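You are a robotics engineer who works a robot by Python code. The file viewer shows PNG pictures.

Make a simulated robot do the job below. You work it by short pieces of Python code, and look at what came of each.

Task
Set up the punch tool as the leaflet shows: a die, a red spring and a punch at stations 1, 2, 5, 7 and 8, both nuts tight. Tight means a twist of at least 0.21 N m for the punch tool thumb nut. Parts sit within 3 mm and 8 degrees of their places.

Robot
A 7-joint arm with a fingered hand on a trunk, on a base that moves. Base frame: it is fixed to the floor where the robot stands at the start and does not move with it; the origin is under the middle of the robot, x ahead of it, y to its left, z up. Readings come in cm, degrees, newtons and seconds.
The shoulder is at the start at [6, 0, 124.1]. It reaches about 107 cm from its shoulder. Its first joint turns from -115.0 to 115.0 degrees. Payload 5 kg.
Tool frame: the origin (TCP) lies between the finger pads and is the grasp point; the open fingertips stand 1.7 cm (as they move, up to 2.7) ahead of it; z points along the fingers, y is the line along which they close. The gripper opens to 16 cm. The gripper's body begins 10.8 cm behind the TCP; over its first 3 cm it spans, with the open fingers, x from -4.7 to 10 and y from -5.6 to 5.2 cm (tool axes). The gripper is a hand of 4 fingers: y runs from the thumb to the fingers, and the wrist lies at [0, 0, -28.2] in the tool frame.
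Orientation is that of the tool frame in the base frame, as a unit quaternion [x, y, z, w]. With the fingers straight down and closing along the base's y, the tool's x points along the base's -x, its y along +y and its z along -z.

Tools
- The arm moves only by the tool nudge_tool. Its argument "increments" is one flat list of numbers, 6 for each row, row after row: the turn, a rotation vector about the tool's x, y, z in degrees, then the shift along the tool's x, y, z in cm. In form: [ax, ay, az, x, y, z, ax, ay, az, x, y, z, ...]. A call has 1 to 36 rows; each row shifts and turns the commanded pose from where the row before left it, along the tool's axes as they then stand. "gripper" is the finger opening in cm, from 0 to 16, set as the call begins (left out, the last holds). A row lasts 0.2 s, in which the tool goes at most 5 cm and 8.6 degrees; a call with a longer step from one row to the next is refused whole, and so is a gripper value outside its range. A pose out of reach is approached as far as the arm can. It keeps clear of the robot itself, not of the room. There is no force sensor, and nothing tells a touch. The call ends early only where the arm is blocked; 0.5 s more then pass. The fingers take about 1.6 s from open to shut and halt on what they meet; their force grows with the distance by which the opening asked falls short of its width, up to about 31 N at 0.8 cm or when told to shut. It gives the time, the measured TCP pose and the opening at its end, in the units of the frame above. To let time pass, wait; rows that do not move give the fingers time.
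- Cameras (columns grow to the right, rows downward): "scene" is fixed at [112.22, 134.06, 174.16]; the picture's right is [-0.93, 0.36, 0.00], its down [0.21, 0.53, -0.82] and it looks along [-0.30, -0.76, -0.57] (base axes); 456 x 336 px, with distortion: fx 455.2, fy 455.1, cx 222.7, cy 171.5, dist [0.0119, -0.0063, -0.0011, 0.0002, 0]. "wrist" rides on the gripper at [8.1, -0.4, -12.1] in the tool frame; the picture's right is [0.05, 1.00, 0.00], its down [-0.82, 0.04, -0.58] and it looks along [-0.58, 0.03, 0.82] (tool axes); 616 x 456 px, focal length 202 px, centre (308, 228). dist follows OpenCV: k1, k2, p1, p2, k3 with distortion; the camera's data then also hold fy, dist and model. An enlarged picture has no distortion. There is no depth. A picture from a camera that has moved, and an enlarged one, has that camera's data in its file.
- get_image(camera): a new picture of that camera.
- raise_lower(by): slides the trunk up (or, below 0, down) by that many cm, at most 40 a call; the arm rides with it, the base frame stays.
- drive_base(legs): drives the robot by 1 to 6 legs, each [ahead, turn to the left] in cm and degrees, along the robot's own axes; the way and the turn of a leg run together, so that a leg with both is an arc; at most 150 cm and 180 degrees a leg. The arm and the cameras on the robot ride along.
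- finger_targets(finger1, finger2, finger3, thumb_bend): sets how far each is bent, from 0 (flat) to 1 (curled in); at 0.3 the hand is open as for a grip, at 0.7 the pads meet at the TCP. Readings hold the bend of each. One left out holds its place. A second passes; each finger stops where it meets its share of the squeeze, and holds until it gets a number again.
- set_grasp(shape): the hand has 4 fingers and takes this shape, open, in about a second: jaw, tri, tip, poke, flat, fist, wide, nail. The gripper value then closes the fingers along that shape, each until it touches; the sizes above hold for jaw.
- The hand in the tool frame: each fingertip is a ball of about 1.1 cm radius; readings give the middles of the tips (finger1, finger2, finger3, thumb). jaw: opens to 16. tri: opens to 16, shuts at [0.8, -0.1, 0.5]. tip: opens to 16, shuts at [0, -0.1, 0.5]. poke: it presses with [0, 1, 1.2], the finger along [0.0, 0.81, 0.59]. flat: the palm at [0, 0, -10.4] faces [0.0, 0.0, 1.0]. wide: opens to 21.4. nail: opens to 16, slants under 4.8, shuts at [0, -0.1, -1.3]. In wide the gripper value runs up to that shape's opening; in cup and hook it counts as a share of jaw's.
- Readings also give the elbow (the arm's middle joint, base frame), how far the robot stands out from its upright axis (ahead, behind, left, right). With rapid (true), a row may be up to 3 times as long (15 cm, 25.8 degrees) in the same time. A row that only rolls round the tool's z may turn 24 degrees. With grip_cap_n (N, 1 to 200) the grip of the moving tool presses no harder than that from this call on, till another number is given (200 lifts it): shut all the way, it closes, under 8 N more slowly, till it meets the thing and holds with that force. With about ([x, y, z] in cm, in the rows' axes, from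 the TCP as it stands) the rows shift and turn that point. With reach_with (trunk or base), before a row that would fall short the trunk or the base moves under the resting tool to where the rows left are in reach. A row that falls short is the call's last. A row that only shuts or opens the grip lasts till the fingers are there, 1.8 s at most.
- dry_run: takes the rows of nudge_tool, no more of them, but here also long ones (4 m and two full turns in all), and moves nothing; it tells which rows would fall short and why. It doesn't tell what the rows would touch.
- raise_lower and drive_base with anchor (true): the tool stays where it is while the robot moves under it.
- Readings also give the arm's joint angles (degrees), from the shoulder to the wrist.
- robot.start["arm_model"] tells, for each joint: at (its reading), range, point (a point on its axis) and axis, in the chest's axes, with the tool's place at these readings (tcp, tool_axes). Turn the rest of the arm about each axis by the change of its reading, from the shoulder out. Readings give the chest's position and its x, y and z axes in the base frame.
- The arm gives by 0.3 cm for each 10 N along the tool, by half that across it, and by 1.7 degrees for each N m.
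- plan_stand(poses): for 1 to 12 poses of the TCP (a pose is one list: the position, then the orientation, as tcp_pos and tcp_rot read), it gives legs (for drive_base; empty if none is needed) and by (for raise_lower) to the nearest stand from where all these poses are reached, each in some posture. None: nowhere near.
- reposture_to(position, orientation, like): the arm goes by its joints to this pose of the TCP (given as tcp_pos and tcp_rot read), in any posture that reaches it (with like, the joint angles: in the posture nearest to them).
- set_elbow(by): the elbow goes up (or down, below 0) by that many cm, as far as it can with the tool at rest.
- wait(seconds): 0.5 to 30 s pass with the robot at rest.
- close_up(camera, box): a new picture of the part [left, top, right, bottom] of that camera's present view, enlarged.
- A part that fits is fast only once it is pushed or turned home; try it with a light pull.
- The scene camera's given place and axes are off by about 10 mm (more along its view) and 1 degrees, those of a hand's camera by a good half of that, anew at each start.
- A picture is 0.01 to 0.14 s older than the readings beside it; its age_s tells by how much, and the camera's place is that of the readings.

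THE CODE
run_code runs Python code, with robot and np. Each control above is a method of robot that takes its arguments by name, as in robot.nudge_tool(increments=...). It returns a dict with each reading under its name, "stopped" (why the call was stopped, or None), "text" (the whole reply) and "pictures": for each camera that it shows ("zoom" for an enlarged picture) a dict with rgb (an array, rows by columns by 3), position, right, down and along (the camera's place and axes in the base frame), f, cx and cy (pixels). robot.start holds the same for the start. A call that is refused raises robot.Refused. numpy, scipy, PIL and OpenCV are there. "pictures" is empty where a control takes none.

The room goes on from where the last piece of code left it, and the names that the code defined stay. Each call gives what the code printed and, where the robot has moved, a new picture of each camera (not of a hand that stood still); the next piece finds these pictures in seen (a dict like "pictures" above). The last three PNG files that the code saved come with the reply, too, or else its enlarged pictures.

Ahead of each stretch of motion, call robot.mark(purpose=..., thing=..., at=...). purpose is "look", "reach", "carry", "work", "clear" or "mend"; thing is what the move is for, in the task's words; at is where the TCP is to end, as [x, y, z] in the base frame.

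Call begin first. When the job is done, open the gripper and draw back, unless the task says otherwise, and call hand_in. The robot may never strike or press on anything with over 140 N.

Request:
begin()

```text
The code runs in /workdir/runs/start0.
t: 0.0
tcp_pos: [43.11, -15.02, 112.3]
tcp_rot: [0.0, 1.0, -0.001, 0.001]
gripper_width: 16.0
shape: jaw
bend: [0.3, 0.3, 0.3, 0.3]
fingertips: [[2.96, 9.04, 0.71], [0.0, 8.99, 0.71], [-3.01, 8.99, 0.66], [-0.05, -9.18, 0.41]]
joint angles: [15.2, 4.9, -7.2, 124.6, -15.0, 59.1, -128.7]
elbow: [12.74, -2.72, 162.1]
trunk travel left (down, up): [-85.0, 14.0]
robot x, y, heading: [-0.26, 0.32, -0.2]
stands out: [49.7, 30.2, 34.5, 34.5]
chest position: [0.0, 0.02, 124.05]
chest axes: [[1.0, 0.0, 0.0], [0.0, 1.0, 0.0], [0.0, 0.0, 1.0]]
at 0 s; pictures: scene, wrist
```

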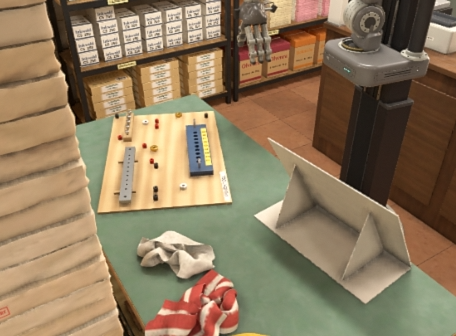

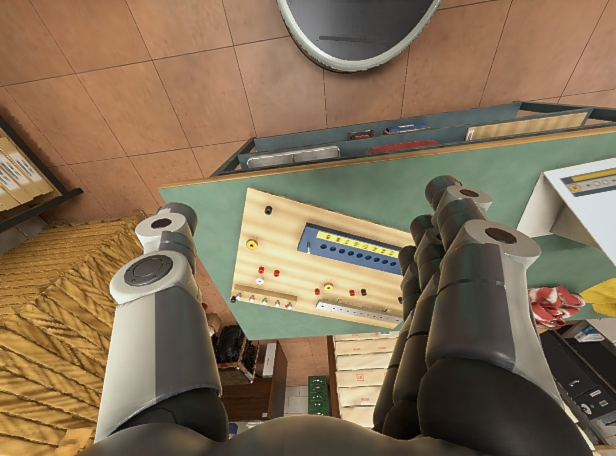

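```python
import cv2, json
from PIL import Image
def save(p,name,scale=1):
    im=Image.fromarray(np.array(p['rgb']).astype(np.uint8))
    if scale!=1: im=im.resize((int(im.width*scale),int(im.height*scale)),Image.LANCZOS)
    im.save(name)
print(robot.start.keys())
print(robot.start['arm_model'])
for k,p in robot.start['pictures'].items():
    print(k,{a:b for a,b in p.items() if a!='rgb'})
r=robot.close_up(camera='scene',box=[90,100,250,220]); z1=r['pictures']['zoom']; print({a:b for a,b in z1.items() if a!='rgb'}, z1['rgb'].shape)
save(z1,'a.png')
r=robot.close_up(camera='wrist',box=[220,180,420,340]); z2=r['pictures']['zoom']; save(z2,'b.png'); print({a:b for a,b in z2.items() if a!='rgb'}, z2['rgb'].shape)
r=robot.close_up(camera='wrist',box=[516,150,616,260]); z3=r['pictures']['zoom']; save(z3,'c.png')
```

```text
dict_keys(['stopped', 'text', 't', 'tcp_pos', 'tcp_rot', 'gripper_width', 'shape', 'bend', 'fingertips', 'joint angles', 'elbow', 'trunk travel left (down, up)', 'robot x, y, heading', 'stands out', 'chest position', 'chest axes', 'pictures', 'arm_model'])
{'at': [15.2, 4.9, -7.17, 124.58, -15.04, 59.1, -128.67], 'range': [[-112.0, 112.0], [-18.0, 155.0], [-147.0, 147.0], [2.0, 147.0], [-164.0, 164.0], [-164.0, 164.0], [-172.0, 172.0]], 'point': [[6.0, 0.0, -9.99], [6.0, 0.0, 0.01], [6.95, -0.26, 11.57], [12.83, -2.37, 38.22], [24.12, -7.07, 33.28], [43.14, -15.08, 16.3], [43.15, -15.08, 9.3]], 'axis': [[0.0, 0.0, -1.0], [0.2622, 0.965, 0.0], [0.0824, -0.0224, 0.9963], [0.3801, 0.9249, -0.0106], [0.7118, -0.2998, -0.6352], [0.5411, 0.6761, -0.5001], [0.0001, 0.0, -1.0]], 'slides': [False, False, False, False, False, False, False], 'tcp': [43.15, -15.08, -11.87], 'tool_axes': [[-1.0, 0.0, -0.0001], [0.0, 1.0, 0.0], [0.0001, 0.0, -1.0]]}
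scene {'position': array([112.22, 134.06, 174.16]), 'right': array([-0.932 ,  0.3626,  0.    ]), 'down': array([ 0.2074,  0.5331, -0.8202]), 'along': array([-0.2974, -0.7644, -0.5721]), 'f': 455.2, 'cx': 222.7, 'cy': 171.5, 'fy': 455.1, 'dist': array([ 0.0119, -0.0063, -0.0011,  0.0002,  0.    ]), 'model': 'radial', 'age_s': 0.112}
wrist {'position': array([ 35.08, -15.65, 124.37]), 'right': array([-5.210e-02,  9.987e-01, -2.000e-04]), 'down': array([0.8148, 0.0425, 0.5782]), 'along': array([ 0.5774,  0.03  , -0.8159]), 'f': 202.3, 'cx': 308.0, 'cy': 228.0, 'age_s': 0.091}
{'position': array([112.22, 134.06, 174.16]), 'right': array([-0.932 ,  0.3626,  0.    ]), 'down': array([ 0.2074,  0.5331, -0.8202]), 'along': array([-0.2974, -0.7644, -0.5721]), 'f': 1266.5, 'cx': 374.3, 'cy': 198.8, 'age_s': 0.112} (334, 456, 3)
{'position': array([ 35.08, -15.65, 124.37]), 'right': array([-5.210e-02,  9.987e-01, -2.000e-04]), 'down': array([0.8148, 0.0425, 0.5782]), 'along': array([ 0.5774,  0.03  , -0.8159]), 'f': 576.6, 'cx': 273.8, 'cy': 136.8, 'age_s': 0.091} (456, 616, 3)
at 0 s; pictures: a.png, b.png, c.png
```

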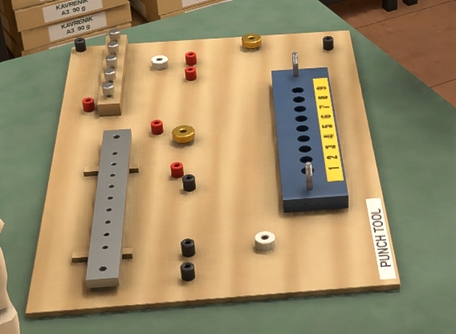

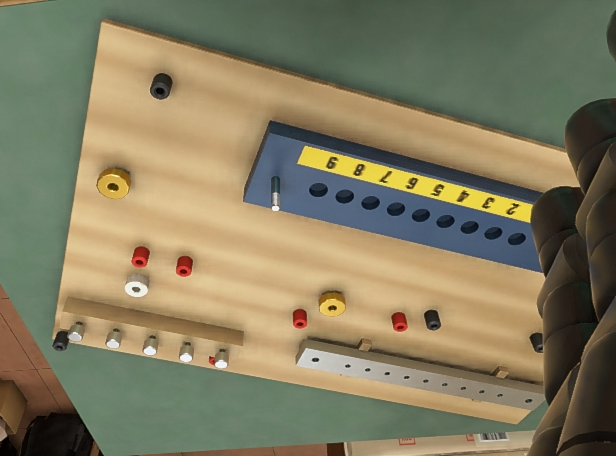

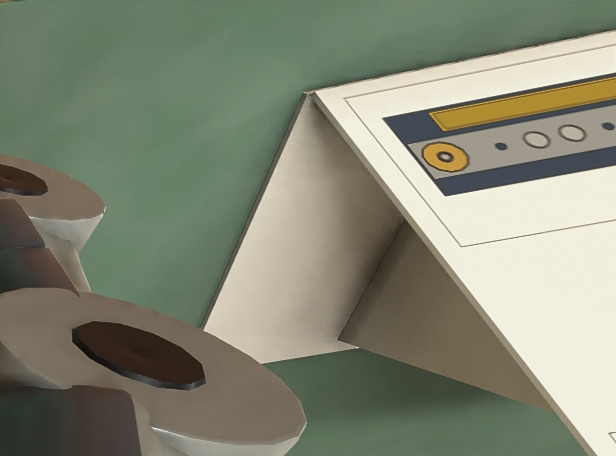

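```python
def zoom(cam,box,name=None,scale=2):
    r=robot.close_up(camera=cam,box=[float(b) for b in box]); z=r['pictures']['zoom']
    if name: save(z,name,scale)
    return z
s1=zoom('scene',[100,105,176,161],'a.png')
s2=zoom('scene',[95,150,171,206],'b.png')
s3=zoom('scene',[160,110,236,166],'c.png')
s4=zoom('scene',[160,150,236,206])
```

```text
at 0 s; pictures: a.png, b.png, c.png
```

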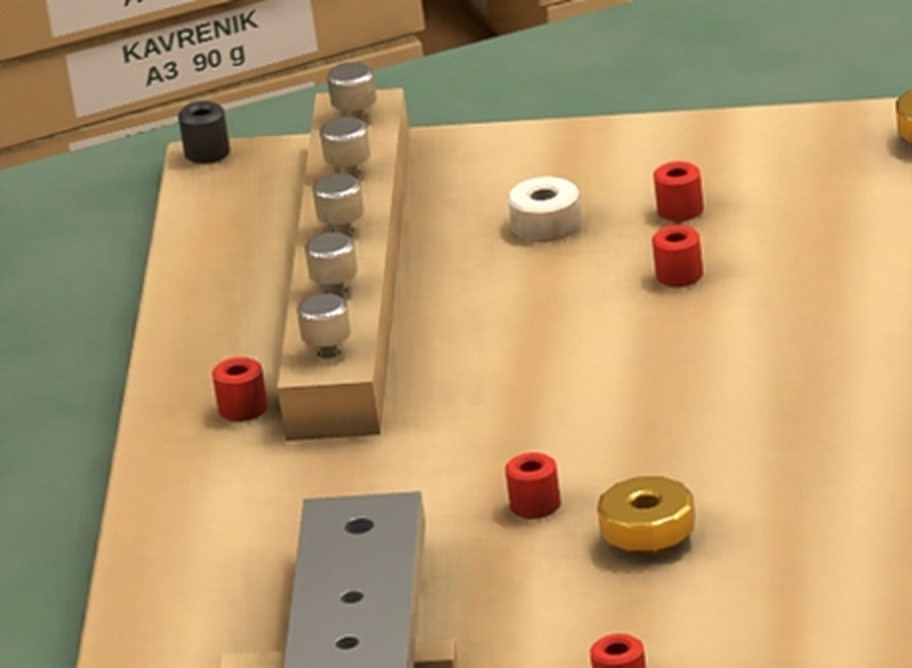

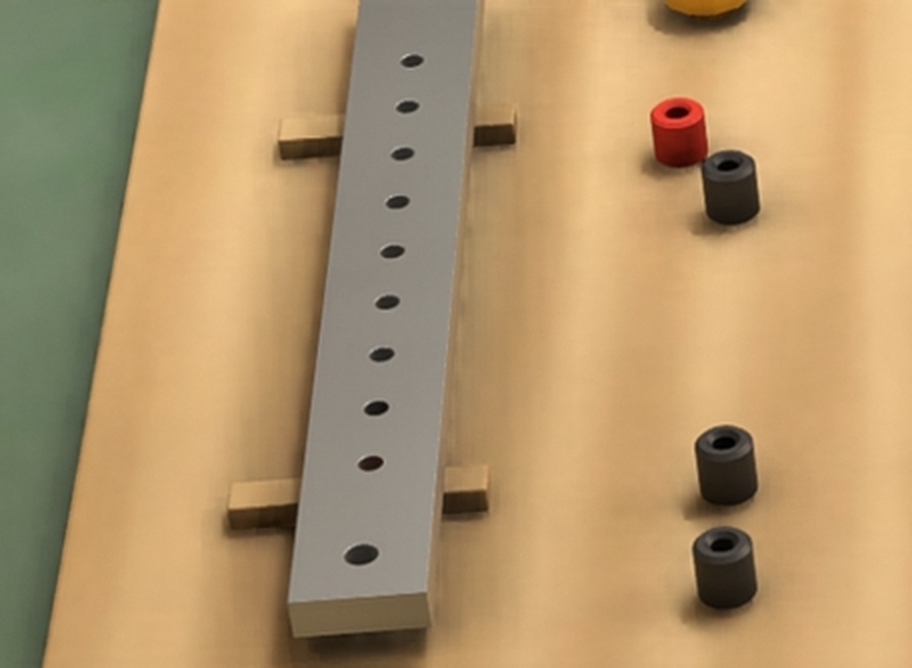

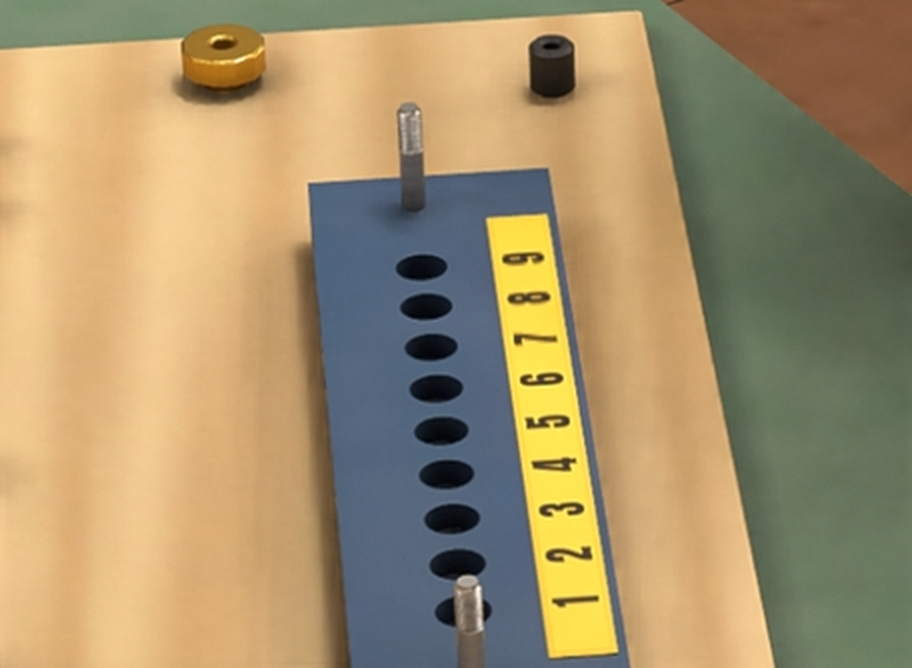

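```python
from scipy.spatial.transform import Rotation as Rot
def ray(p,u,v):
    if 'dist' in p and p.get('dist') is not None:
        K=np.array([[p['f'],0,p['cx']],[0,p.get('fy',p['f']),p['cy']],[0,0,1]])
        x,y=cv2.undistortPoints(np.array([[[u,v]]],float),K,np.array(p['dist']))[0,0]
    else:
        x,y=(u-p['cx'])/p['f'],(v-p['cy'])/p['f']
    d=np.array(p['right'])*x+np.array(p['down'])*y+np.array(p['along'])
    return np.array(p['position'],float),d/np.linalg.norm(d)
def tri(rays):
    A=np.zeros((3,3));b=np.zeros(3)
    for o,d in rays:
        M=np.eye(3)-np.outer(d,d);A+=M;b+=M@o
    X=np.linalg.solve(A,b)
    return X,[float(np.linalg.norm(np.cross(X-o,d))) for o,d in rays]
def onz(p,u,v,z):
    o,d=ray(p,u,v); return o+d*(z-o[2])/d[2]
def proj(p,X):
    d=np.array(X,float)-p['position']; 
    return np.array([p['cx']+p['f']*d@p['right']/(d@p['along']),p['cy']+p['f']*d@p['down']/(d@p['along'])])
np.set_printoptions(precision=2,suppress=True,linewidth=160)
pairs={'boardcornerNR':((354,27),(103,20)),'die':((328,39),(160,80)),'nut':((252,39),(114,186)),'hole9':((298,90),(318,190)),'hole2':((306,160),(517,239)),'nut2':((183,130),(331,305)),'studtop':((295,53),(275,208)),'strip':((116,136),(315,360)),'strip2':((102,268),(528,400))}
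for k,(a,b) in pairs.items():
    print(k,*tri([ray(z1,*a),ray(z2,*b)]))
S=robot.start['pictures']['scene'];W=robot.start['pictures']['wrist']
l1=zoom('scene',[240,120,440,320],'a.png',2)
print({a:b for a,b in l1.items() if a!='rgb'})
print(tri([ray(S,268,138),ray(W,544,172)]))
```

```text
boardcornerNR [ 52.76 -27.    85.99] [0.09269195502191079, 0.09269195502192487]
die [ 57.75 -23.46  86.34] [0.5710571895089271, 0.5710571895089465]
nut [ 68.33 -27.97  86.26] [0.32037536871319905, 0.3203753687132229]
hole9 [ 67.11 -10.31  86.96] [0.1881270740819037, 0.18812707408190654]
hole2 [71.79  7.9  87.54] [0.5106235538792276, 0.5106235538792293]
nut2 [83.93 -7.37 85.79] [0.42003339898603154, 0.4200333989860015]
studtop [ 66.13 -14.07  90.57] [0.23356488571367848, 0.23356488571367798]
strip [92.67 -8.22 86.38] [0.347486517873473, 0.34748651787346163]
strip2 [99.82 18.32 86.07] [0.29725234488339036, 0.2972523448833825]
{'position': array([112.22, 134.06, 174.16]), 'right': array([-0.93,  0.36,  0.  ]), 'down': array([ 0.21,  0.53, -0.82]), 'along': array([-0.3 , -0.76, -0.57]), 'f': 760.2, 'cx': 63.0, 'cy': 85.8, 'age_s': 0.112}
(array([46.56, 16.96, 95.83]), [3.4433173718908514, 3.4433173718908474])
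at 0 s; pictures: a.png
```

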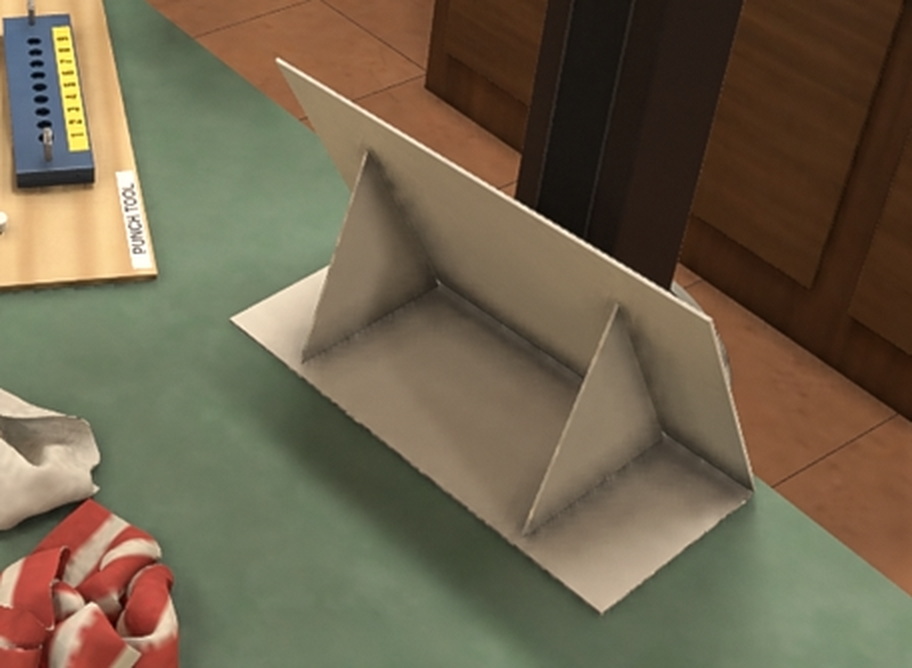

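```python
for n,(u,v) in {'baseL':(231,319),'baseFar':(602,613),'baseNear':(752,491)}.items():
    print(n,onz(l1,u/2,v/2,84.8))
print('corner',onz(z3,310,92,84.8), onz(z3,200,335,84.8))
for z in (100,105,110): print(z,onz(l1,277/2,59/2,z),onz(l1,712/2,319/2,z))
print(onz(W,160,189,84.5),onz(W,616,128,84.5),onz(W,246,339,84.5))
print(robot.start['text'])
```

```text
baseL [65.37 39.76 84.8 ]
baseFar [53.88 79.34 84.8 ]
baseNear [35.69 73.67 84.8 ]
corner [46.94 31.98 84.8 ] [61.29 36.05 84.8 ]
100 [ 53.44  22.7  100.  ] [ 39.78  68.85 100.  ]
105 [ 57.4   30.21 105.  ] [ 44.66  73.25 105.  ]
110 [ 61.36  37.72 110.  ] [ 49.55  77.64 110.  ]
[ 54.79 -46.13  84.5 ] [38.53 39.69 84.5 ] [118.28 -35.86  84.5 ]
t: 0.0
tcp_pos: [43.11, -15.02, 112.3]
tcp_rot: [0.0, 1.0, -0.001, 0.001]
gripper_width: 16.0
shape: jaw
bend: [0.3, 0.3, 0.3, 0.3]
fingertips: [[2.96, 9.04, 0.71], [0.0, 8.99, 0.71], [-3.01, 8.99, 0.66], [-0.05, -9.18, 0.41]]
joint angles: [15.2, 4.9, -7.2, 124.6, -15.0, 59.1, -128.7]
elbow: [12.74, -2.72, 162.1]
trunk travel left (down, up): [-85.0, 14.0]
robot x, y, heading: [-0.26, 0.32, -0.2]
stands out: [49.7, 30.2, 34.5, 34.5]
chest position: [0.0, 0.02, 124.05]
chest axes: [[1.0, 0.0, 0.0], [0.0, 1.0, 0.0], [0.0, 0.0, 1.0]]
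at 0 s; pictures: none, as the robot has not moved
```

```python
b1=zoom('wrist',[200,0,460,190],'a.png',1.5)
b2=zoom('wrist',[215,260,315,335],'b.png',1.5)
b3=zoom('wrist',[220,180,320,255],'c.png',1.5)
for z in (0,15,25,35): print(z,onz(W,356,71,z),onz(W,278,0,z),onz(W,440,0,z))
for z in (0,10,30): print(z,onz(W,254,138,z),onz(W,521,102,z))
def Rdown(yaw):  # yaw 0: as at the start (camera toward the robot, fingers on +y)
    return Rot.from_euler('z',yaw,degrees=True)*Rot.from_quat([0,1,0,0])
def pose(p,R): return list(map(float,p))+list(map(float,R.as_quat()))
for P in ([[96,5,88],[90,-30,87],[58,-23,87],[72,12,90]],[[96,5,88]],[[90,-30,87]]):
    print(robot.plan_stand(poses=[pose(p,Rdown(75)) for p in P]))
```

```text
0 [28.46  7.36  0.  ] [  6.84 -29.72   0.  ] [ 3.31 38.05  0.  ]
15 [29.26  4.58 15.  ] [ 10.25 -28.02  15.  ] [ 7.14 31.58 15.  ]
25 [29.79  2.73 25.  ] [ 12.52 -26.89  25.  ] [ 9.7  27.26 25.  ]
35 [30.32  0.88 35.  ] [ 14.79 -25.76  35.  ] [12.25 22.94 35.  ]
0 [ 61.6  -45.26   0.  ] [36.67 95.91  0.  ]
10 [ 59.47 -42.88  10.  ] [36.54 86.94 10.  ]
30 [ 55.2  -38.12  30.  ] [36.29 69.   30.  ]
{'stopped': None, 'text': 'legs: [[0.0, -33.7], [27.04, 0.0], [0.0, 33.7]]\nby: 0.0', 'legs': [[0.0, -33.7], [27.04, 0.0], [0.0, 33.7]], 'by': 0.0, 'pictures': {}}
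{'stopped': None, 'text': 'legs: [[0.0, -33.7], [27.04, 0.0], [0.0, 33.7]]\nby: 0.0', 'legs': [[0.0, -33.7], [27.04, 0.0], [0.0, 33.7]], 'by': 0.0, 'pictures': {}}
{'stopped': None, 'text': 'legs: [[0.0, -45.0], [31.82, 0.0], [0.0, 45.0]]\nby: 0.0', 'legs': [[0.0, -45.0], [31.82, 0.0], [0.0, 45.0]], 'by': 0.0, 'pictures': {}}
at 0 s; pictures: scene, wrist, a.png, b.png, c.png
```

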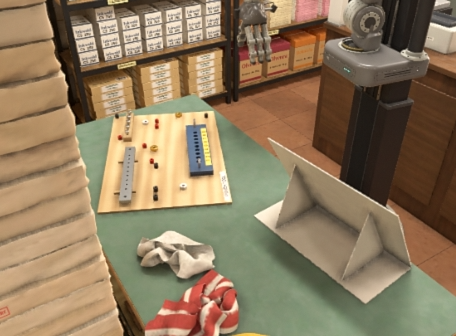

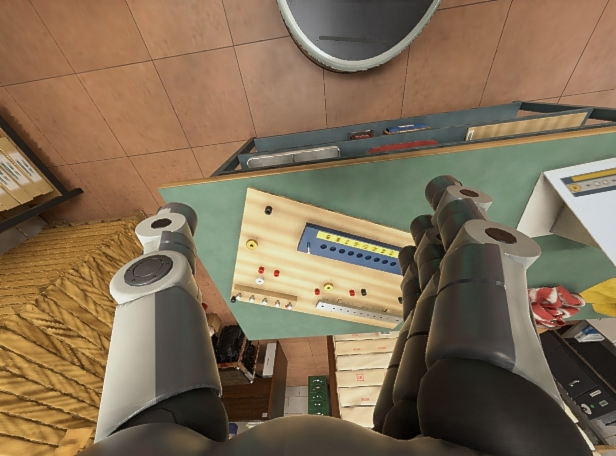

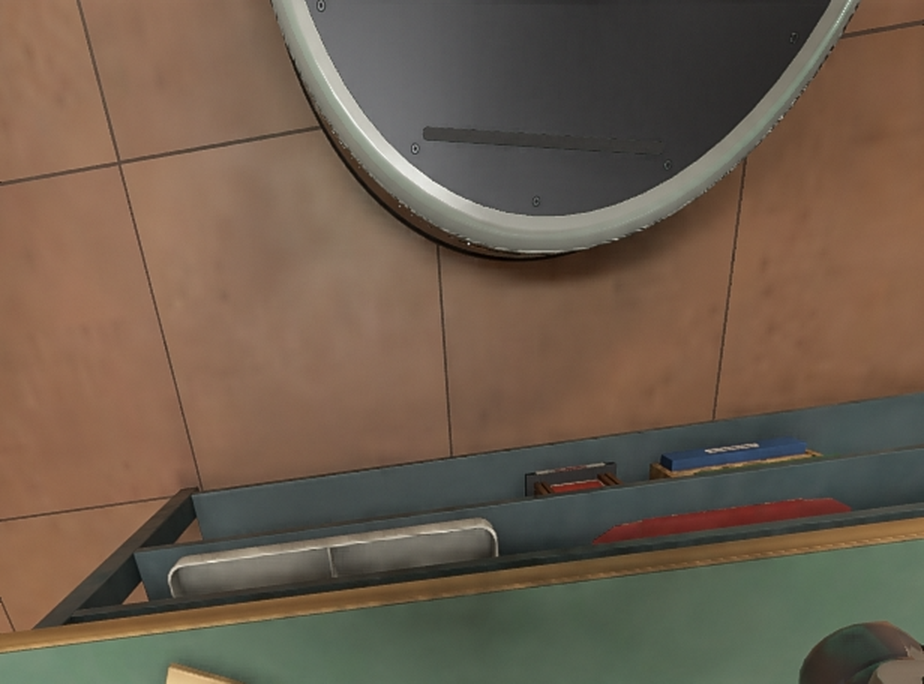

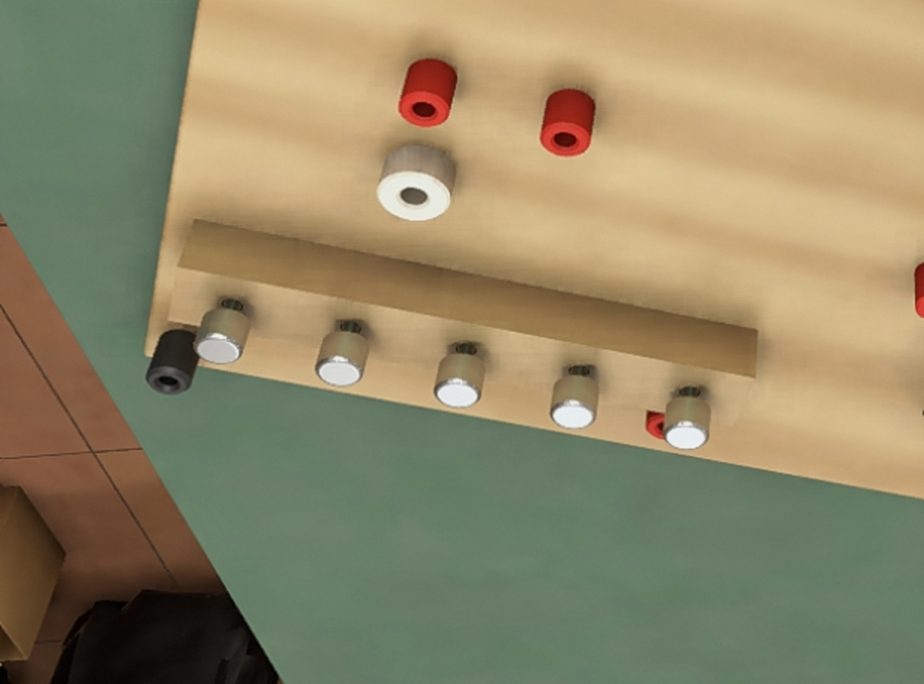

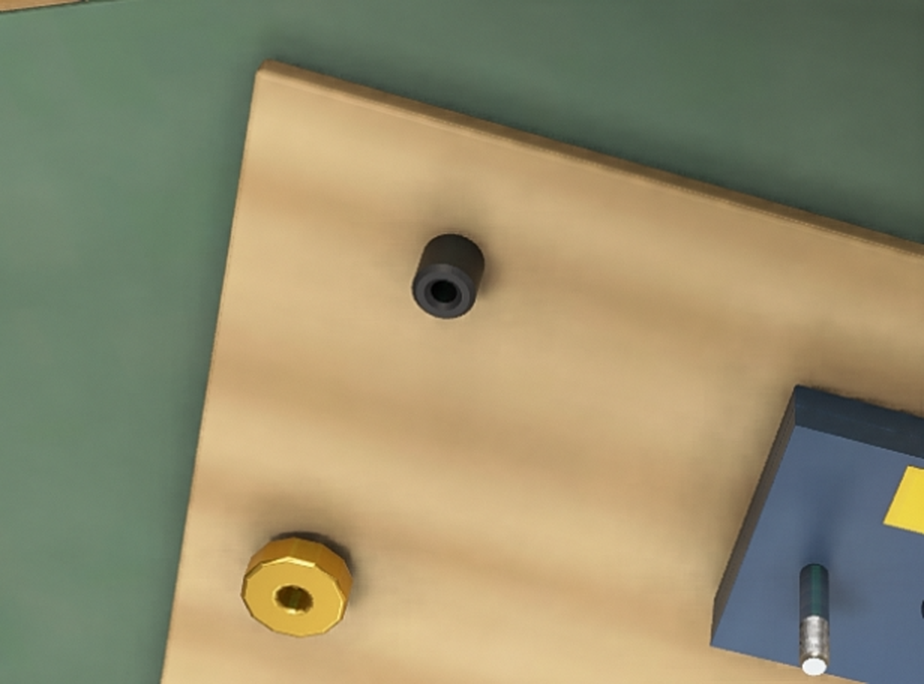

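```python
R0=Rot.from_quat(robot.start['tcp_rot']); p0=np.array(robot.start['tcp_pos'])
Cpos=R0.inv().apply(W['position']-p0); Cax=np.array([R0.inv().apply(W[k]) for k in('right','down','along')])
print(Cpos,Cax)
def camat(p,R): return dict(position=np.array(p)+R.apply(Cpos),right=R.apply(Cax[0]),down=R.apply(Cax[1]),along=R.apply(Cax[2]),f=202.3,cx=308,cy=228)
LC=np.array([[46.9,32,85],[35.7,73.7,85],[46.5,75.5,107],[58.5,33.5,107]]);Ln=np.array([-.84,-.226,.5])
for p,yaw,lean in [((36,18,116),50,0),((36,22,116),55,0),((34,26,116),45,0),((34,26,116),50,10),((36,20,116),55,15)]:
    R=Rdown(yaw)*Rot.from_euler('y',-lean,degrees=True); c=camat(p,R)
    d=c['position']-LC.mean(0)
    print(p,yaw,lean,[proj(c,X).round().tolist() for X in LC],np.degrees(np.arccos(d@Ln/np.linalg.norm(d))).round(),R.apply([0,0,1]))
cmd=[p0.copy(),R0]
def rows_to(p1,R1,start=None,step=4.0,astep=8.0,n=None,ease=False):
    pa,Ra=start if start is not None else cmd
    p1=np.array(p1,float); w=(Ra.inv()*R1).as_rotvec()
    if n is None: n=max(1,int(np.ceil(np.linalg.norm(p1-pa)/step)),int(np.ceil(np.degrees(np.linalg.norm(w))/astep)))
    rows=[];R=Ra
    for i in range(n):
        rows.append(list(np.degrees(w)/n)+list(R.inv().apply((p1-pa)/n))); R=R*Rot.from_rotvec(w/n)
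    return rows
flat=lambda rows:[round(float(x),4) for r in rows for x in r]
print(robot.dry_run(increments=flat(rows_to((34,26,116),Rdown(48))))['text'])
```

```text
[  8.01  -0.65 -12.08] [[ 0.05  1.   -0.  ]
 [-0.82  0.04 -0.58]
 [-0.58  0.03  0.82]]
(36, 18, 116) 50 0 [[308.0, 213.0], [413.0, 283.0], [411.0, 372.0], [262.0, 314.0]] 46.0 [ 0.  0. -1.]
(36, 22, 116) 55 0 [[292.0, 200.0], [394.0, 282.0], [386.0, 370.0], [233.0, 299.0]] 45.0 [ 0.  0. -1.]
(34, 26, 116) 45 0 [[285.0, 196.0], [410.0, 266.0], [409.0, 360.0], [232.0, 301.0]] 39.0 [ 0.  0. -1.]
(34, 26, 116) 50 10 [[280.0, 167.0], [396.0, 245.0], [383.0, 327.0], [224.0, 272.0]] 39.0 [ 0.11  0.13 -0.98]
(36, 20, 116) 55 15 [[298.0, 167.0], [394.0, 243.0], [378.0, 317.0], [247.0, 268.0]] 45.0 [ 0.15  0.21 -0.97]
every row is in reach
fingertips at the last pose, as now bent (base frame): [[25.4, 29.7, 115.3], [27.4, 32.0, 115.3], [29.4, 34.2, 115.3], [40.9, 19.8, 115.6]]
at 0 s; pictures: scene, wrist
```

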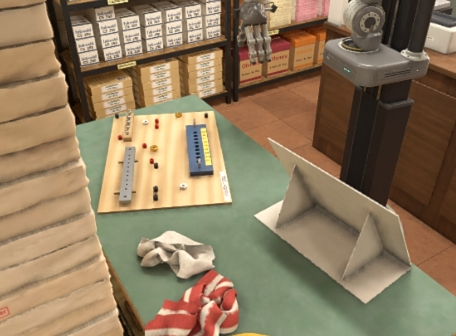

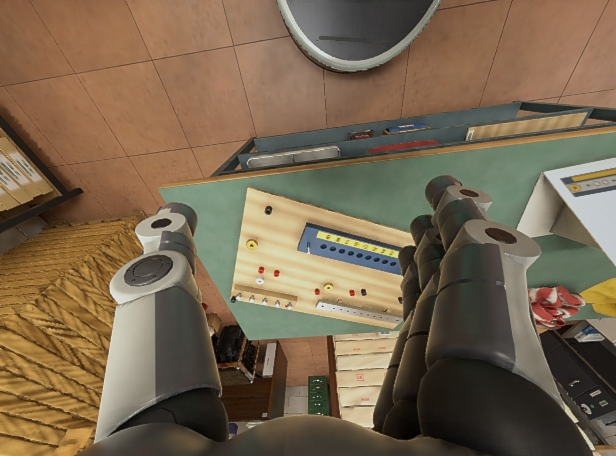

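```python
import pickle
tiles={}
tiles['w0']=[zoom('wrist',b) for b in ([220,180,323,256],[290,215,393,291],[215,255,318,331],[305,262,408,338])]
tiles['s0']=[s1,s2,s3,s4]
last=robot.start
def show(r):
    print('t',r['t'],'stopped',r['stopped'],'tcp',r['tcp_pos'],'cmd',cmd[0],'drot',np.degrees((cmd[1].inv()*Rot.from_quat(r['tcp_rot'])).as_rotvec()),'w',r['gripper_width'],'J',r['joint angles'])
def send(rows,**kw):
    global last
    r=robot.nudge_tool(increments=flat(rows),**kw)
    p,R=cmd
    for row in rows:
        p=p+R.apply(row[3:]); R=R*Rot.from_rotvec(np.radians(row[:3]))
    cmd[0],cmd[1]=p,R
    last=r; show(r); return r
robot.mark(purpose='look',thing='leaflet',at=[34,26,116])
r=send(rows_to((34,26,116),Rdown(50)*Rot.from_euler('y',-10,degrees=True)))
print(r['text'])
lf=zoom('wrist',[205,160,425,335])
im=Image.fromarray(lf['rgb']).rotate(180).resize((1232,912),Image.LANCZOS); im.save('a.png')
```

```text
t 2.9 stopped None tcp [34.01, 25.89, 115.75] cmd [ 34.  26. 116.] drot [-0.02 -0.01  0.01] w 16.0 J [-16.0, -8.2, 24.1, 132.6, -6.8, 52.7, -118.4]
t: 2.9
tcp_pos: [34.01, 25.89, 115.75]
tcp_rot: [-0.421, 0.903, 0.037, 0.079]
gripper_width: 16.0
shape: jaw
bend: [0.3, 0.3, 0.3, 0.3]
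fingertips: [[2.97, 9.01, 0.55], [-0.02, 9.05, 0.56], [-2.97, 9.0, 0.51], [-0.05, -9.18, 0.41]]
joint angles: [-16.0, -8.2, 24.1, 132.6, -6.8, 52.7, -118.4]
elbow: [3.7, 0.89, 162.88]
joints allow a turn about the tool's z of: [310.0, -50.0]
trunk travel left (down, up): [-85.0, 14.0]
robot x, y, heading: [-0.26, 0.32, -0.2]
stands out: [43.3, 30.2, 35.9, 34.5]
chest position: [0.0, 0.02, 124.05]
chest axes: [[1.0, 0.0, 0.0], [0.0, 1.0, 0.0], [0.0, 0.0, 1.0]]
at 3 s; pictures: scene, wrist, a.png
```

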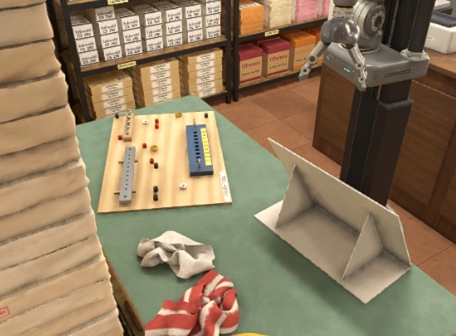

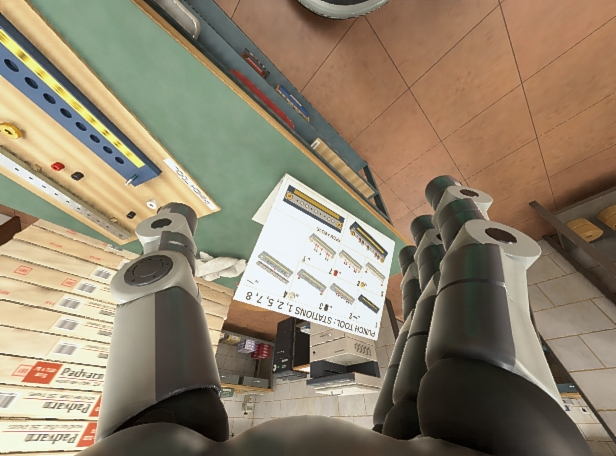

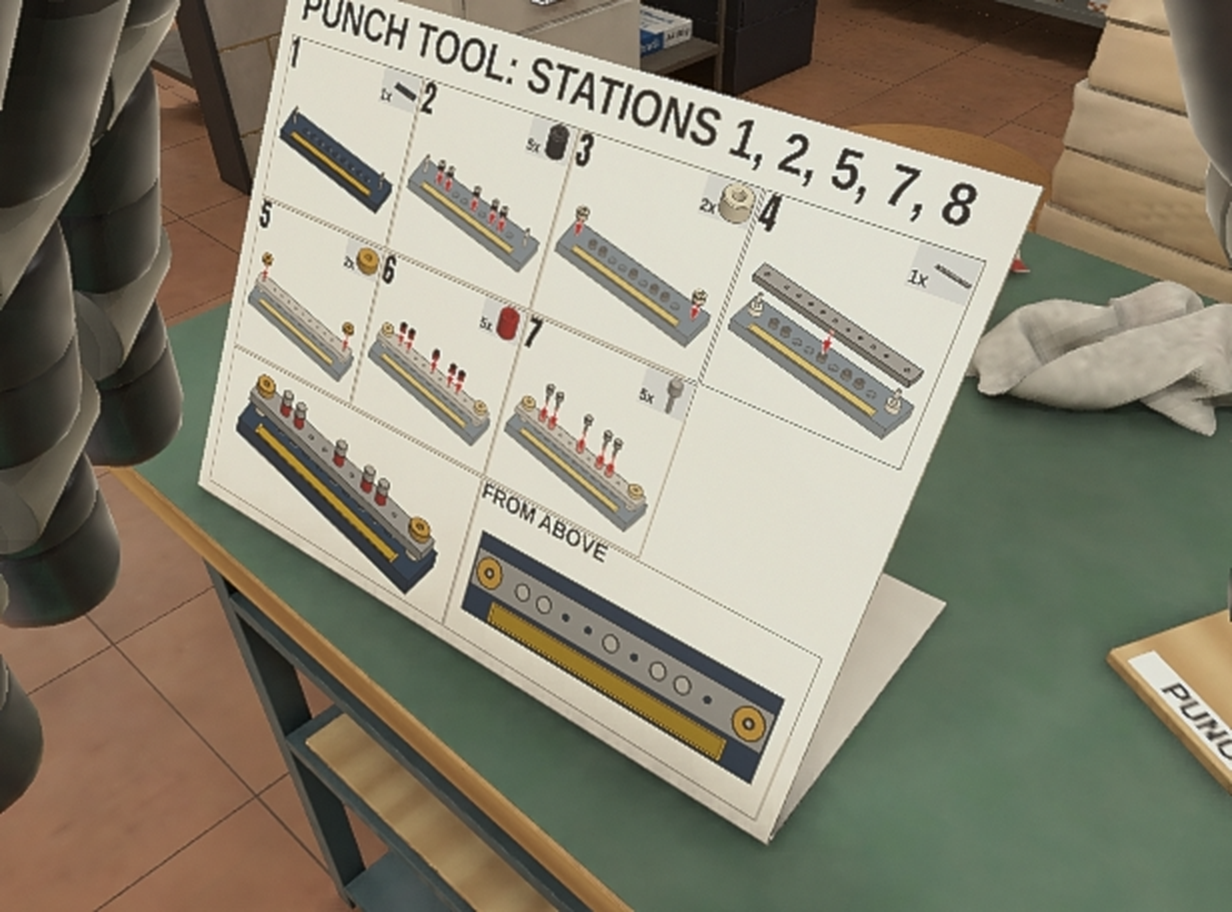

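```python
def zr(box,name):
    z=zoom('wrist',box); Image.fromarray(z['rgb']).rotate(180).resize((1232,912),Image.LANCZOS).save(name); return z
zr([290,255,393,331],'a.png');zr([232,240,335,316],'b.png');zr([285,205,388,281],'c.png')
tiles['w1']=[zoom('wrist',b) for b in ([0,20,135,120],[50,100,185,200],[0,110,135,210],[70,160,205,260])]
tiles['w1pose']=(np.array(last['tcp_pos']),np.array(last['tcp_rot']))
print(repr(last['tcp_rot']),repr(tiles['w1'][0]['right']))
np.set_printoptions(precision=4)
print(tiles['w1'][0]['right'],tiles['w1'][0]['position'],tiles['w1'][0]['along'])
```

```text
[-0.421, 0.903, 0.037, 0.079] array([-0.8 ,  0.6 , -0.01])
[-0.7976  0.6032 -0.0094] [ 27.87  17.91 126.32] [ 0.4345  0.5635 -0.7026]
at 3 s; pictures: a.png, b.png, c.png
```

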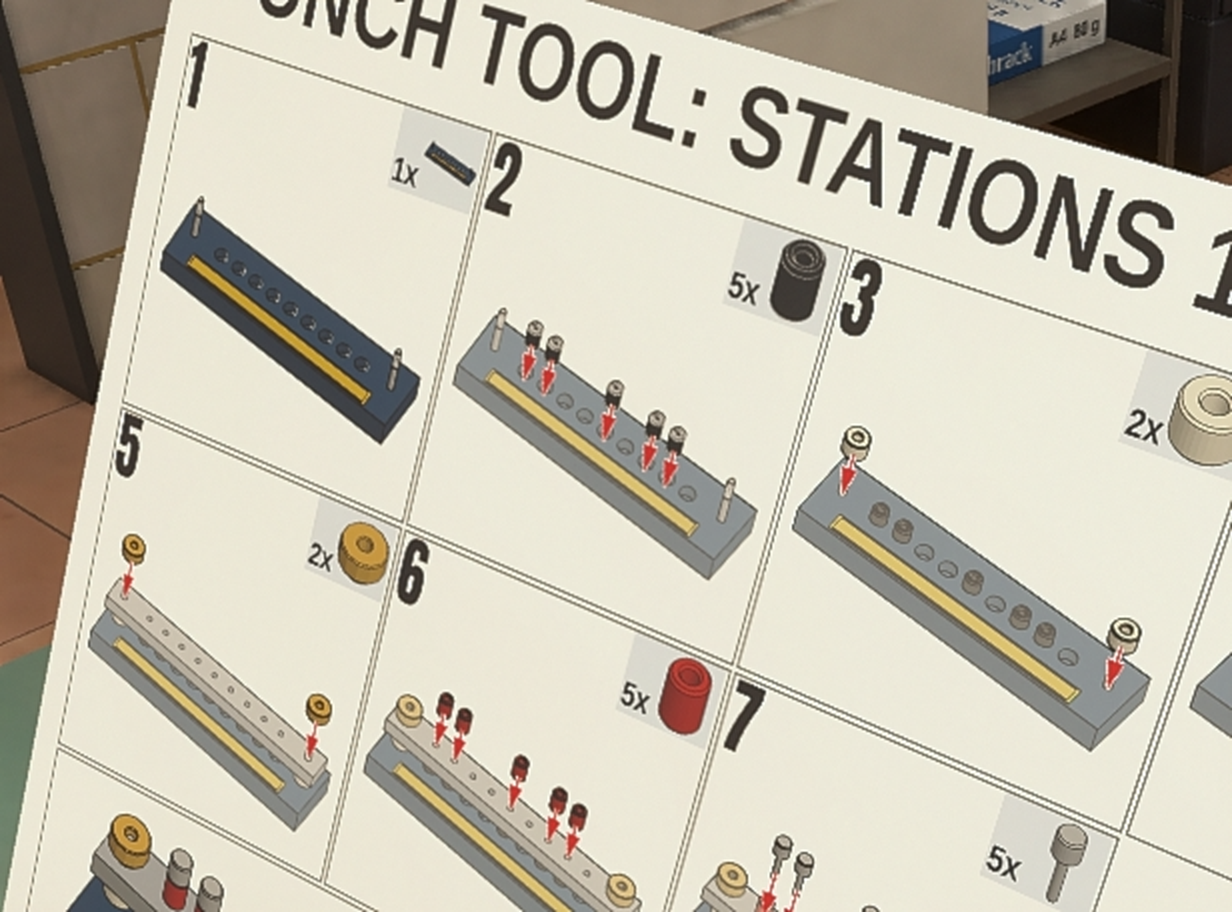

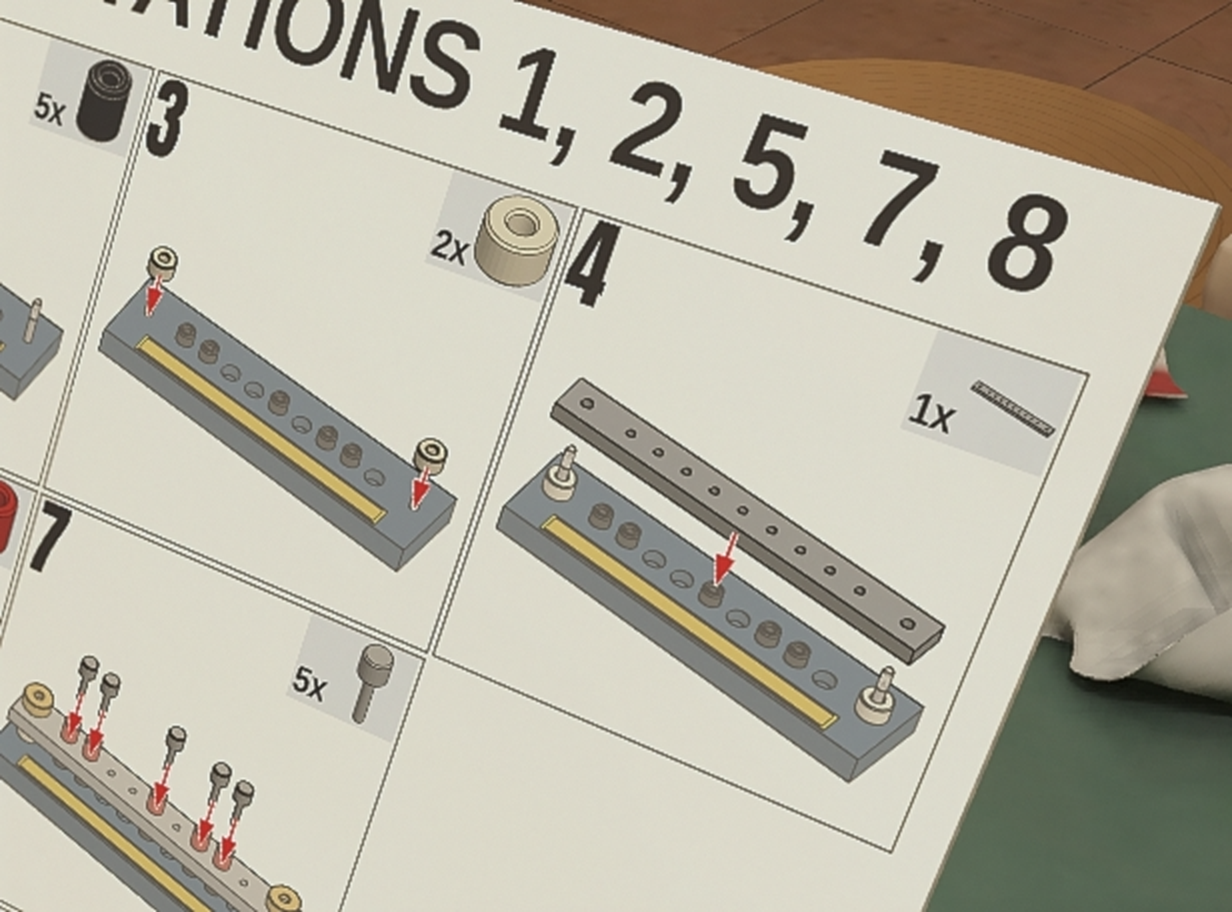

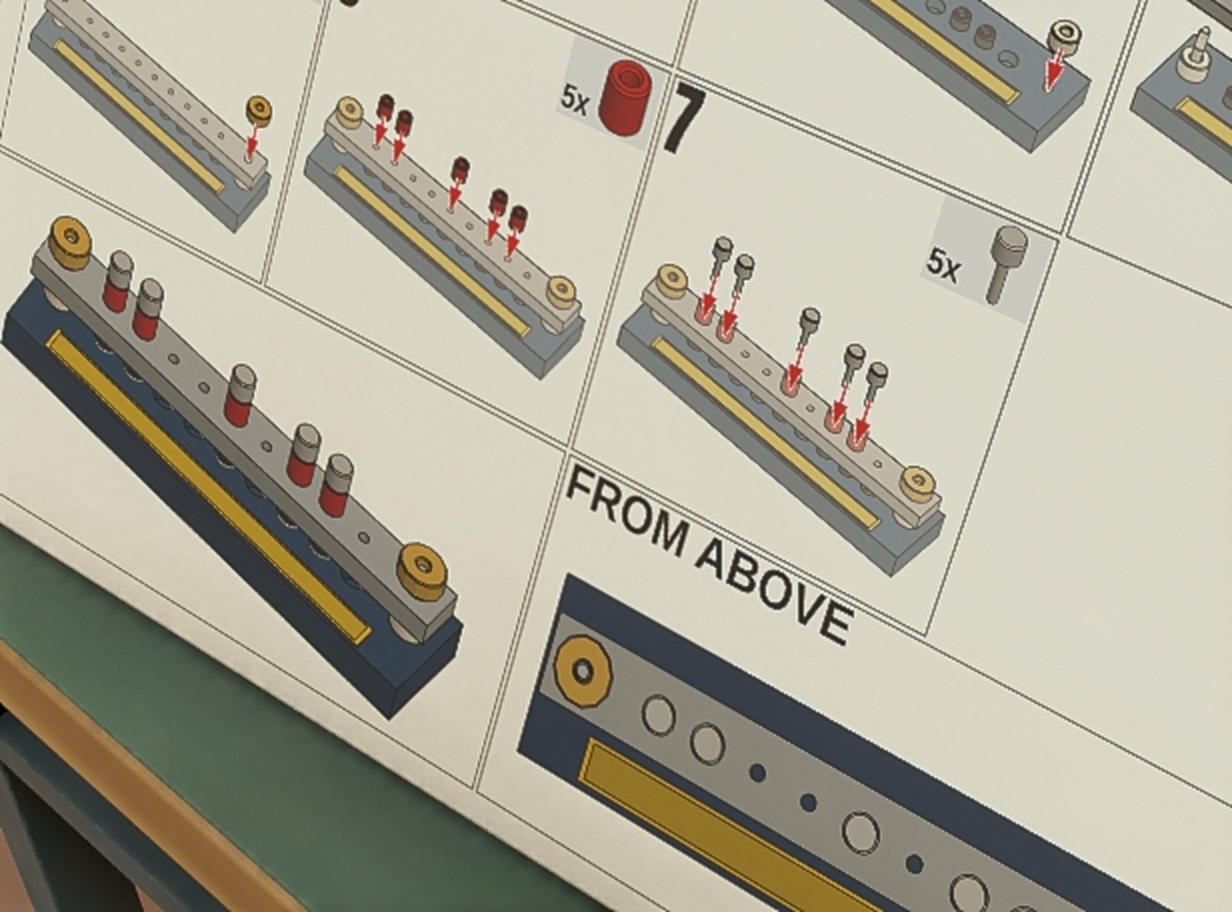

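```python
c=tiles['w1'][0]; R1=Rot.from_quat(last['tcp_rot'])
print(R1.inv().apply(c['position']-np.array(last['tcp_pos'])), cmd[1].inv().apply(c['position']-cmd[0]))
print(np.array([R1.inv().apply(c[k]) for k in('right','down','along')]));print(Cax)
def mosaic(ps,name,scale=1):
    ims=[np.array(p['rgb']) for p in ps]
    while len(ims)%2: ims.append(np.zeros_like(ims[0]))
    M=np.vstack([np.hstack(ims[i:i+2]) for i in range(0,len(ims),2)])
    save({'rgb':M},name,scale)
mosaic(tiles['w0'],'a.png');mosaic(tiles['w1'],'b.png')
for t in tiles['w0']+tiles['w1']: print(t['position'],t['f'],t['cx'],t['cy'],t['right'])
```

```text
[  8.0697  -0.4238 -12.1575] [  8.1915  -0.5043 -11.9236]
[[ 0.0516  0.9987  0.0007]
 [-0.8145  0.0425 -0.5788]
 [-0.578   0.0292  0.8155]]
[[ 0.0521  0.9987 -0.0019]
 [-0.816   0.0413 -0.5767]
 [-0.5758  0.0316  0.817 ]]
[ 35.08 -15.65 124.37] 1209.9 526.3 287.8 [-0.0521  0.9987 -0.0002]
[ 35.08 -15.65 124.37] 1209.9 107.7 78.5 [-0.0521  0.9987 -0.0002]
[ 35.08 -15.65 124.37] 1209.9 556.2 -160.7 [-0.0521  0.9987 -0.0002]
[ 35.08 -15.65 124.37] 1209.9 17.9 -202.6 [-0.0521  0.9987 -0.0002]
[ 27.87  17.91 126.32] 922.5 1404.5 948.5 [-0.7976  0.6032 -0.0094]
[ 27.87  17.91 126.32] 922.5 1176.7 583.7 [-0.7976  0.6032 -0.0094]
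[ 27.87  17.91 126.32] 922.5 1404.5 538.1 [-0.7976  0.6032 -0.0094]
[ 27.87  17.91 126.32] 922.5 1085.5 310.1 [-0.7976  0.6032 -0.0094]
at 3 s; pictures: a.png, b.png
```

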